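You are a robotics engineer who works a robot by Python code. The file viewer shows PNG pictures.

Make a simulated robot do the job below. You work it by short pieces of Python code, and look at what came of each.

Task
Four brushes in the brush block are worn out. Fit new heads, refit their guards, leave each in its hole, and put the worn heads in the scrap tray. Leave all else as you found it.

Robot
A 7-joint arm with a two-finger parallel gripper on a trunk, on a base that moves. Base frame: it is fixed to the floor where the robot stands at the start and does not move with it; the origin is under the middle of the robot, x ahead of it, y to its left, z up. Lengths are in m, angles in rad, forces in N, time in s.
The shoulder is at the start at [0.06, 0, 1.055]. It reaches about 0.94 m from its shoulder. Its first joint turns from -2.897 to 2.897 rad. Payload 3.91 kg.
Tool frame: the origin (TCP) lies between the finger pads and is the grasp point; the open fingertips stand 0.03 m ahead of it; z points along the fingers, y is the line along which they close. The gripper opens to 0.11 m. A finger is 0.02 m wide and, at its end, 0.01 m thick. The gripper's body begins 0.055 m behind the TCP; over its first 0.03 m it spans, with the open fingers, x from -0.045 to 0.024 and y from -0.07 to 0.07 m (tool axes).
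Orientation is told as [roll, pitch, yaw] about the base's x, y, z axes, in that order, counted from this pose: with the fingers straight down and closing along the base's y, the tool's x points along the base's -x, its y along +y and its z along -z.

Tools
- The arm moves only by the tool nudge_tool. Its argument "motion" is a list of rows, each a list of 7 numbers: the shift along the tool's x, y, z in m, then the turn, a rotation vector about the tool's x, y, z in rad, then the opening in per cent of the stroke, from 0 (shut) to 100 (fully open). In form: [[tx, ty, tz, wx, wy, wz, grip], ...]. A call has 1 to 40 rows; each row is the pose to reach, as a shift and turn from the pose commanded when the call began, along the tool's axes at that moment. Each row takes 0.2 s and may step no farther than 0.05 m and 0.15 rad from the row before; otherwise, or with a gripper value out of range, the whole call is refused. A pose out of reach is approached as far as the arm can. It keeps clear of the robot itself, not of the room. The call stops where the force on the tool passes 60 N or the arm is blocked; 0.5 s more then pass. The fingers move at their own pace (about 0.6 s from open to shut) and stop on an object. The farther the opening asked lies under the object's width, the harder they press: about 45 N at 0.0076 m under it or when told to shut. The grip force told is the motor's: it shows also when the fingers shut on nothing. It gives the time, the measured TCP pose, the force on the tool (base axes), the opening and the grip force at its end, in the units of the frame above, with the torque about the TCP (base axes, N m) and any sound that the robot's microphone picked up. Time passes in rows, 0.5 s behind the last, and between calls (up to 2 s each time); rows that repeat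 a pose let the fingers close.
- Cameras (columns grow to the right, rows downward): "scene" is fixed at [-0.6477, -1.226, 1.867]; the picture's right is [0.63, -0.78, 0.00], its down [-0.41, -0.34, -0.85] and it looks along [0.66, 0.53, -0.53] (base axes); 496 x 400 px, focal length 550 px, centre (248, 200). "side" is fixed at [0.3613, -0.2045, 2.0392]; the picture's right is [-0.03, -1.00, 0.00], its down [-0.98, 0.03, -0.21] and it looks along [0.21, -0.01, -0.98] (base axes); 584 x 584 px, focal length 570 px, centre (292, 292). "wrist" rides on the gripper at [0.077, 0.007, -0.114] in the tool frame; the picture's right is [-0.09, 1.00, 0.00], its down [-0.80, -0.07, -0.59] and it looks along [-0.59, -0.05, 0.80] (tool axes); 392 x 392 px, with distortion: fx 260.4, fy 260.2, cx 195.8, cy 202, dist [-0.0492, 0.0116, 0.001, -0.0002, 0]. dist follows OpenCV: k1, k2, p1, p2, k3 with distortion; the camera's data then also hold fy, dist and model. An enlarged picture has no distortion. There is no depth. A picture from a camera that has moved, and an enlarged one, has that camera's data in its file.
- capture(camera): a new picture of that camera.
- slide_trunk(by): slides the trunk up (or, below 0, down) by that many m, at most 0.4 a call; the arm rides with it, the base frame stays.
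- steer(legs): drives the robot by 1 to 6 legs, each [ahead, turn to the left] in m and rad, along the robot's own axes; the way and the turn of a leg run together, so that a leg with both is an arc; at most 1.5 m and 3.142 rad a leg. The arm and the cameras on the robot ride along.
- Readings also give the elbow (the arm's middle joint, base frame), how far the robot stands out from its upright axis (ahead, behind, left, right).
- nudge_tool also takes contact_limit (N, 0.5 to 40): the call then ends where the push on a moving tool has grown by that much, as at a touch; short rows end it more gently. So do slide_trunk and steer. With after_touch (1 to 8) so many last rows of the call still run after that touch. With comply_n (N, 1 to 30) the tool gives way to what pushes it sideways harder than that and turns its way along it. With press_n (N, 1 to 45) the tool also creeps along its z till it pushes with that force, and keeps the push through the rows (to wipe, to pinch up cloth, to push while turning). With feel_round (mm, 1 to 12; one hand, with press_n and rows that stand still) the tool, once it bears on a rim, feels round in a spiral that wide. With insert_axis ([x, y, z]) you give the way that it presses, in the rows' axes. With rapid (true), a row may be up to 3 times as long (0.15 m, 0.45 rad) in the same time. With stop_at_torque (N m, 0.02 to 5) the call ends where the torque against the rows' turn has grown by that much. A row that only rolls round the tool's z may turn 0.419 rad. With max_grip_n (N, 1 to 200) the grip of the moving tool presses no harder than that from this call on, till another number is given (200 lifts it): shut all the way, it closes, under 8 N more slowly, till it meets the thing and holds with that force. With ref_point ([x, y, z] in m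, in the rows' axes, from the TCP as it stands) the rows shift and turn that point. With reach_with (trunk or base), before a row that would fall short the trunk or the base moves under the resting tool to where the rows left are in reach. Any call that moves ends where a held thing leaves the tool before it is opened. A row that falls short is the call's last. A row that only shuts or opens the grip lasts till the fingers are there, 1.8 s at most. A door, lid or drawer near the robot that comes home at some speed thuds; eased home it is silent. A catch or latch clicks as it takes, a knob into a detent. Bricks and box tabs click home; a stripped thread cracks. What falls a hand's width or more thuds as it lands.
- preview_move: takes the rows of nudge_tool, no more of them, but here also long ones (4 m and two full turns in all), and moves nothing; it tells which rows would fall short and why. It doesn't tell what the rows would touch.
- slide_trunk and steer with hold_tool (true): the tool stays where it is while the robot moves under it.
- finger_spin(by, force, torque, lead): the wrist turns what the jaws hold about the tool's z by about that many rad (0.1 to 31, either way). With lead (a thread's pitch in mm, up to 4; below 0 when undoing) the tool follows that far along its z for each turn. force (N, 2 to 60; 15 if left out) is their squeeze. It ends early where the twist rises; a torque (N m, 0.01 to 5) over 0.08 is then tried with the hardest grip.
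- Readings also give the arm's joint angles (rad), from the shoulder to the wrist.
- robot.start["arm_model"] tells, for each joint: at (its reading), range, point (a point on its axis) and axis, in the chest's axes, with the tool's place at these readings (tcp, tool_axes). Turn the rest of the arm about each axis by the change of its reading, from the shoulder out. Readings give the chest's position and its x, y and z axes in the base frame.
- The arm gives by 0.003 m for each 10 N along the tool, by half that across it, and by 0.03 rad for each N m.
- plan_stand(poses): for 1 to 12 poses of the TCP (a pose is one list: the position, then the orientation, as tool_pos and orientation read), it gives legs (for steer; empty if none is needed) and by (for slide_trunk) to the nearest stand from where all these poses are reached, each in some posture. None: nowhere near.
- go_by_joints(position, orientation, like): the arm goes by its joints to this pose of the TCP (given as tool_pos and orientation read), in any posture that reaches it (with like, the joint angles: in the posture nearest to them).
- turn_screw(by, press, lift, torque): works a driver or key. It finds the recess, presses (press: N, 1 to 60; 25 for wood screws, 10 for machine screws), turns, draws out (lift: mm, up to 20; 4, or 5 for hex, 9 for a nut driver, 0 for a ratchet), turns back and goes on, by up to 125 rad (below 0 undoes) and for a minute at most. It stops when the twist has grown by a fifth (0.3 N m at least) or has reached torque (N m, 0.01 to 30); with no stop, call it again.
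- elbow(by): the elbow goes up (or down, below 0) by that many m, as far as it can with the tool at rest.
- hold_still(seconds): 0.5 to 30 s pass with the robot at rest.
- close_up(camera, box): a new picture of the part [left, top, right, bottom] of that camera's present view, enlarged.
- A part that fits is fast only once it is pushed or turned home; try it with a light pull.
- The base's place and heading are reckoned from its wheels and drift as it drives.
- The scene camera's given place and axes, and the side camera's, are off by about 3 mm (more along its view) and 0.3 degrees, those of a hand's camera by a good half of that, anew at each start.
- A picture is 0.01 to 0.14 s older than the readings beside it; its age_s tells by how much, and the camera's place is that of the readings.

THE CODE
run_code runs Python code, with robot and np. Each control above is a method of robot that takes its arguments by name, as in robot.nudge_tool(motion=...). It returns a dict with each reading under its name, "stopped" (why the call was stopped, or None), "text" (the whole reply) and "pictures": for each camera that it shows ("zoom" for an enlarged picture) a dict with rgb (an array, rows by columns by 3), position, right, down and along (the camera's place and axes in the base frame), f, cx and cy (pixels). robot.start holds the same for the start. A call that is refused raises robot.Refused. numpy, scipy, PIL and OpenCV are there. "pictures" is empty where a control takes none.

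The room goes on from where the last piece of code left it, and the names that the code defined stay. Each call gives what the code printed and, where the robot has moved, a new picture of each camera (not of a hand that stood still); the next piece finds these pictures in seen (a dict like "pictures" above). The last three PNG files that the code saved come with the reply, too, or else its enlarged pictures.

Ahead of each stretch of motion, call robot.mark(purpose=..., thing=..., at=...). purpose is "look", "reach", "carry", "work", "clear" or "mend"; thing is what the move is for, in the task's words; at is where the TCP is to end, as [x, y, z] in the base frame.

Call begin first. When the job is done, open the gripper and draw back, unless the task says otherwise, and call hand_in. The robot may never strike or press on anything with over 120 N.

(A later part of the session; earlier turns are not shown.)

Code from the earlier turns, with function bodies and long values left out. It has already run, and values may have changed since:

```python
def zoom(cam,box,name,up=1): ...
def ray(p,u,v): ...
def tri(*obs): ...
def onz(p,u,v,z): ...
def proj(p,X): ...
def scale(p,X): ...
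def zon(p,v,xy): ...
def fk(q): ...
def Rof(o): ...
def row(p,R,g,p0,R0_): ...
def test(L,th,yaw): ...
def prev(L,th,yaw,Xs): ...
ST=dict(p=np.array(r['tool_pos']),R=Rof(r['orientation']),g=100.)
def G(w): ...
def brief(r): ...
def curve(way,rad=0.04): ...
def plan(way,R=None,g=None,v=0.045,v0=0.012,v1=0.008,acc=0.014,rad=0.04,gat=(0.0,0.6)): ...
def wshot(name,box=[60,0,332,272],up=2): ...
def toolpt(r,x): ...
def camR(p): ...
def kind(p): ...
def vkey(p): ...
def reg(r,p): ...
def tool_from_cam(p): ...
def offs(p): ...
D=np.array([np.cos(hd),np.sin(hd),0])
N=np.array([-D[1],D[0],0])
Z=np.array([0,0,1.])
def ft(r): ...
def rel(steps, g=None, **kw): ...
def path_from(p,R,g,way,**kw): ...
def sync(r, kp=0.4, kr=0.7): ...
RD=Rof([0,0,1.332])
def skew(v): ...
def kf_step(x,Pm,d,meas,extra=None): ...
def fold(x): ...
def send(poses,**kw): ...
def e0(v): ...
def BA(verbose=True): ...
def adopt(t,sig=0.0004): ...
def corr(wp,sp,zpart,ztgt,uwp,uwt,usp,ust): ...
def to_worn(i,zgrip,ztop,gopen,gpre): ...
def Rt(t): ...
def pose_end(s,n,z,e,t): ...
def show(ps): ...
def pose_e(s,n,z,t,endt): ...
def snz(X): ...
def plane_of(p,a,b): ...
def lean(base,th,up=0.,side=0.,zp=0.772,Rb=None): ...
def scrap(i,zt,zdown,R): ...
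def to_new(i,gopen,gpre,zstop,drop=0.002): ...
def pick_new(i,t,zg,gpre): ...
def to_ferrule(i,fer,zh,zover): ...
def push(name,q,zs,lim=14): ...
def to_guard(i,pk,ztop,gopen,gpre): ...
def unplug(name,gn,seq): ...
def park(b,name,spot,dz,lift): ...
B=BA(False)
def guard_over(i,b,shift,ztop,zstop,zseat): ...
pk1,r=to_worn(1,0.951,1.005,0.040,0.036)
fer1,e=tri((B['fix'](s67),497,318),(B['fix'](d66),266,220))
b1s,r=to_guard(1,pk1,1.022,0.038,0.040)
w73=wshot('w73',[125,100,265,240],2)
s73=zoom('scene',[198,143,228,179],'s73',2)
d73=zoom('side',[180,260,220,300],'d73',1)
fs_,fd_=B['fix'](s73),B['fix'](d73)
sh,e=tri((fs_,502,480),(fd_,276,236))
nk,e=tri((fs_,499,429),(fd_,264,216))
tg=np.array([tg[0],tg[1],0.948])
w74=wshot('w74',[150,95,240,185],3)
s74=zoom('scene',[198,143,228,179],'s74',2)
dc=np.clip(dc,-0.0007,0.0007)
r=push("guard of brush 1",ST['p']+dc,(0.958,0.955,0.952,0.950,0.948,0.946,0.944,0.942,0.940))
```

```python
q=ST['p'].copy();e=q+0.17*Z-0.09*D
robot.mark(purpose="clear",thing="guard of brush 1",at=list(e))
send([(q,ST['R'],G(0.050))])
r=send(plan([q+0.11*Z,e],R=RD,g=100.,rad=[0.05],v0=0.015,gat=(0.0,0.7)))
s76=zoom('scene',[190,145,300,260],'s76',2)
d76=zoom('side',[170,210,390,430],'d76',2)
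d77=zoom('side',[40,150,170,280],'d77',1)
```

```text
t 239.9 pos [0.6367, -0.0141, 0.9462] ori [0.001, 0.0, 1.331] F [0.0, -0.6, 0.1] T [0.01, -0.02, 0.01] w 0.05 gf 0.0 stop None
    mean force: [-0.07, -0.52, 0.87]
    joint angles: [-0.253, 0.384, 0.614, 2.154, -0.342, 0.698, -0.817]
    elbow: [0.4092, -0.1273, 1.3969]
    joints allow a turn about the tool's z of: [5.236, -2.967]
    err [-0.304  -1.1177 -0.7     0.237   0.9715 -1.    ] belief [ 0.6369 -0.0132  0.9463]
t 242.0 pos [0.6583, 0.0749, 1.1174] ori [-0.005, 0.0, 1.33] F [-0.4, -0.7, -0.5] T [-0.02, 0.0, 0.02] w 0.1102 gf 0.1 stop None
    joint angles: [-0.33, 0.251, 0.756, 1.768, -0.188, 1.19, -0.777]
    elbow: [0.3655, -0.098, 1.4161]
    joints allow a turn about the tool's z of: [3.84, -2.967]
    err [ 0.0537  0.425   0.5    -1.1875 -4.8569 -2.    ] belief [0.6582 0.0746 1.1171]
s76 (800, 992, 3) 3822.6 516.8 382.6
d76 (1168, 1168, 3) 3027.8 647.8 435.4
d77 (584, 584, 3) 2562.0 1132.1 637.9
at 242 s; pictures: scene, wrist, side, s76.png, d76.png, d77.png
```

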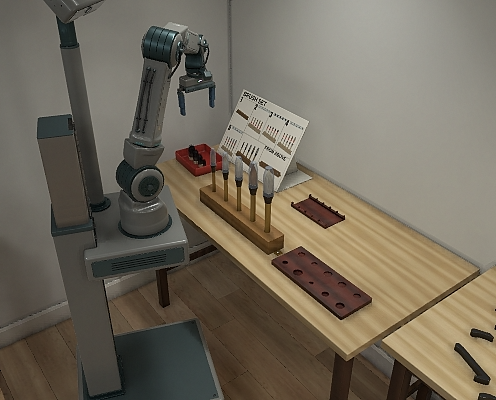

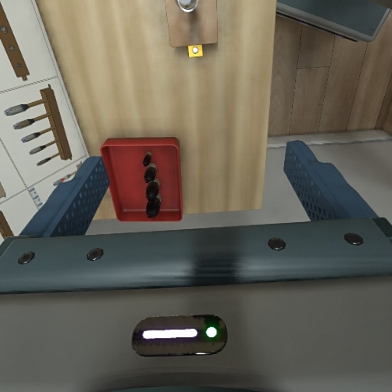

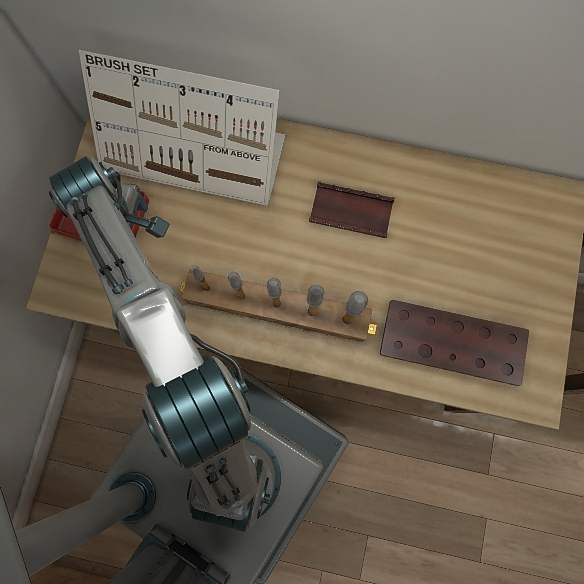

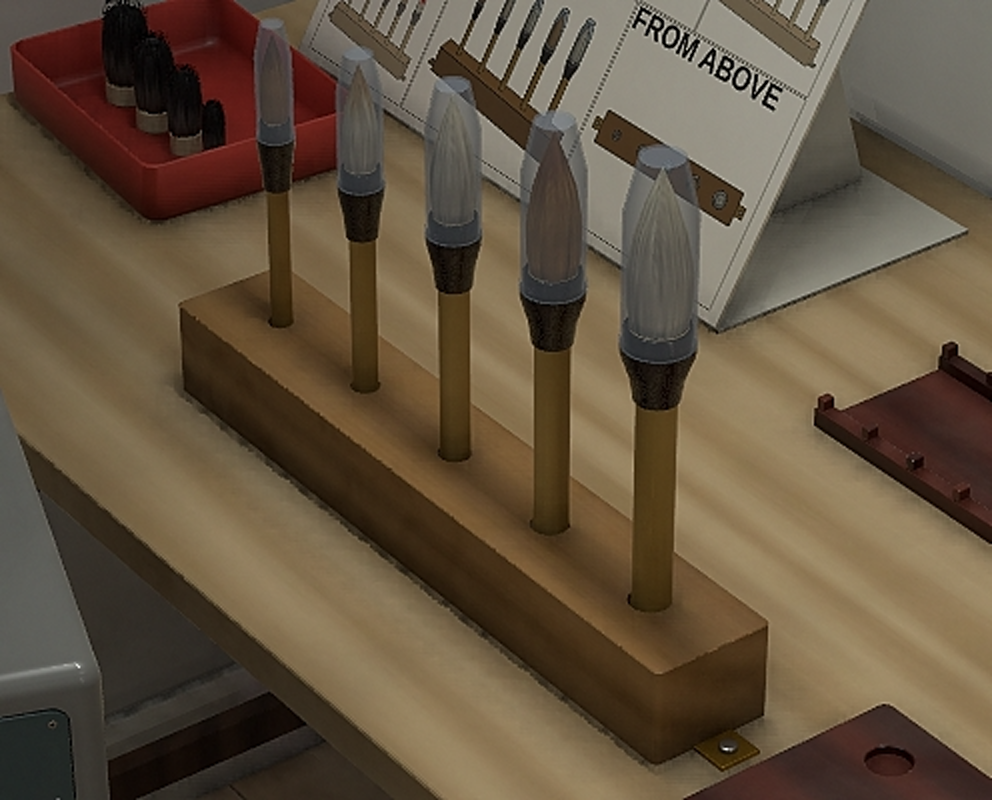

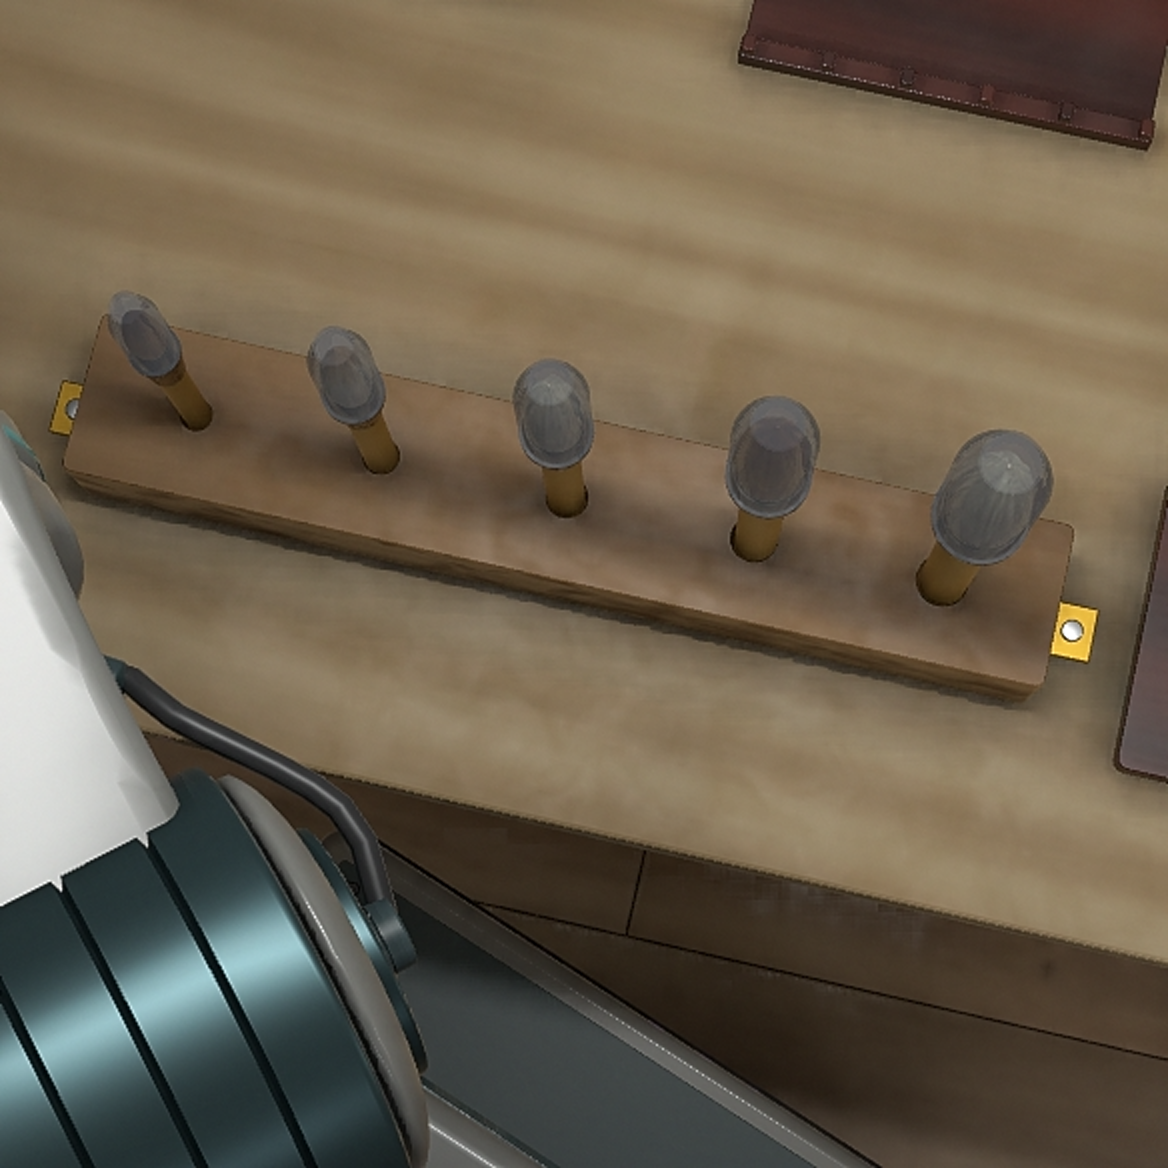

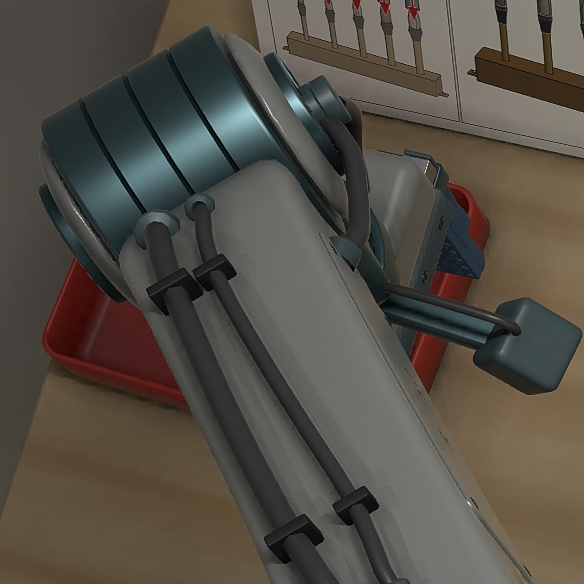

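```python
p=B['fix'](s76);q=B['fix'](d76)
for i,(us,vs,ud,vd) in enumerate([(272,25,124,304),(358,54,331,342),(452,86,551,381),(553,121,778,419),(662,157,1010,462)],1):
    X,e=tri((p,us,vs),(q,ud,vd));print(i,X,e,'start top',B['pt']('top%d'%i))
s78=zoom('scene',[200,145,282,211],'s78',2)
w78=zoom('wrist',[90,125,200,235],'w78',2)
```

```text
1 [ 0.6393 -0.0118  0.971 ] [0.0003, 0.0003] start top [ 0.6372 -0.0122  0.9729]
2 [ 0.6198 -0.089   0.9878] [0.0004, 0.0004] start top [ 0.6181 -0.0904  0.9892]
3 [ 0.6002 -0.1678  1.0046] [0.0007, 0.0007] start top [ 0.5989 -0.1679  1.0052]
4 [ 0.5817 -0.246   1.0205] [0.0011, 0.0011] start top [ 0.5803 -0.2454  1.0208]
5 [ 0.5626 -0.3236  1.0369] [0.0004, 0.0004] start top [ 0.5614 -0.3228  1.0366]
s78 (800, 992, 3) 6647.6 580.6 666.2
w78 (784, 784, 3) 1833.8 754.4 549.4
at 242 s; pictures: s78.png, w78.png
```

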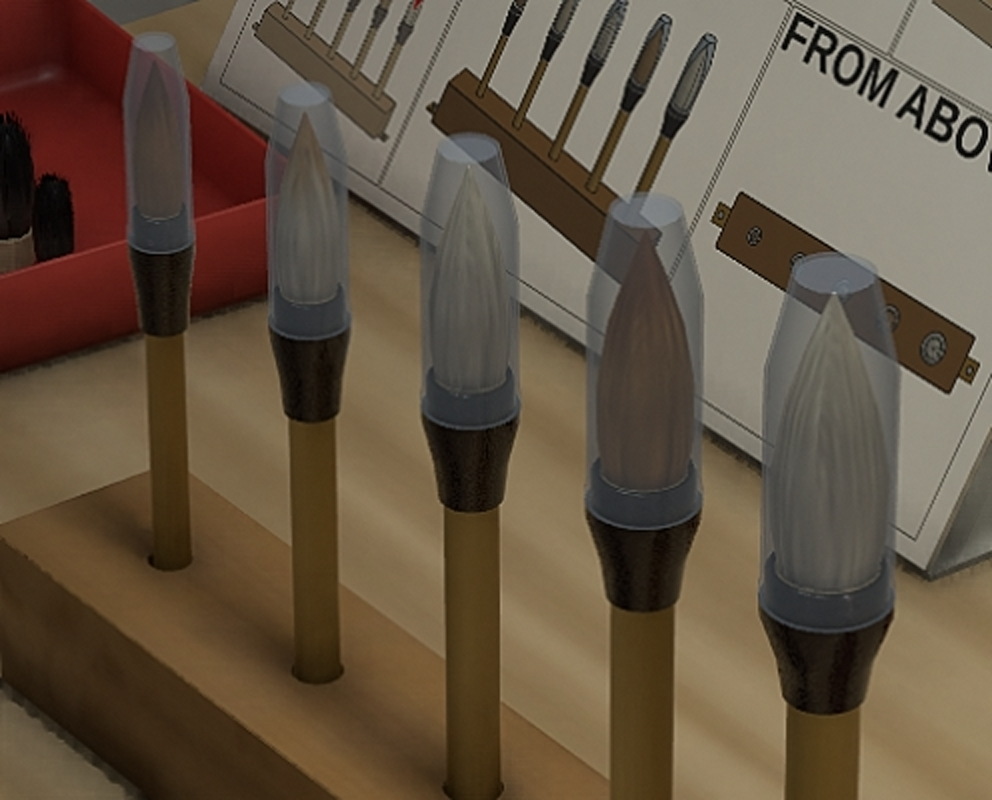

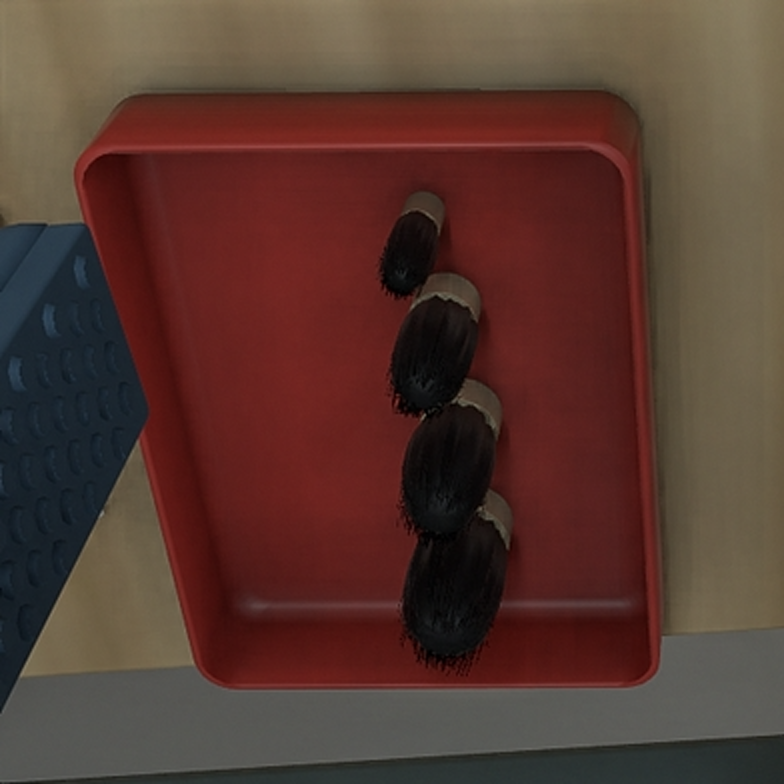

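Request:
hand_in()

```text
Handed in.
```

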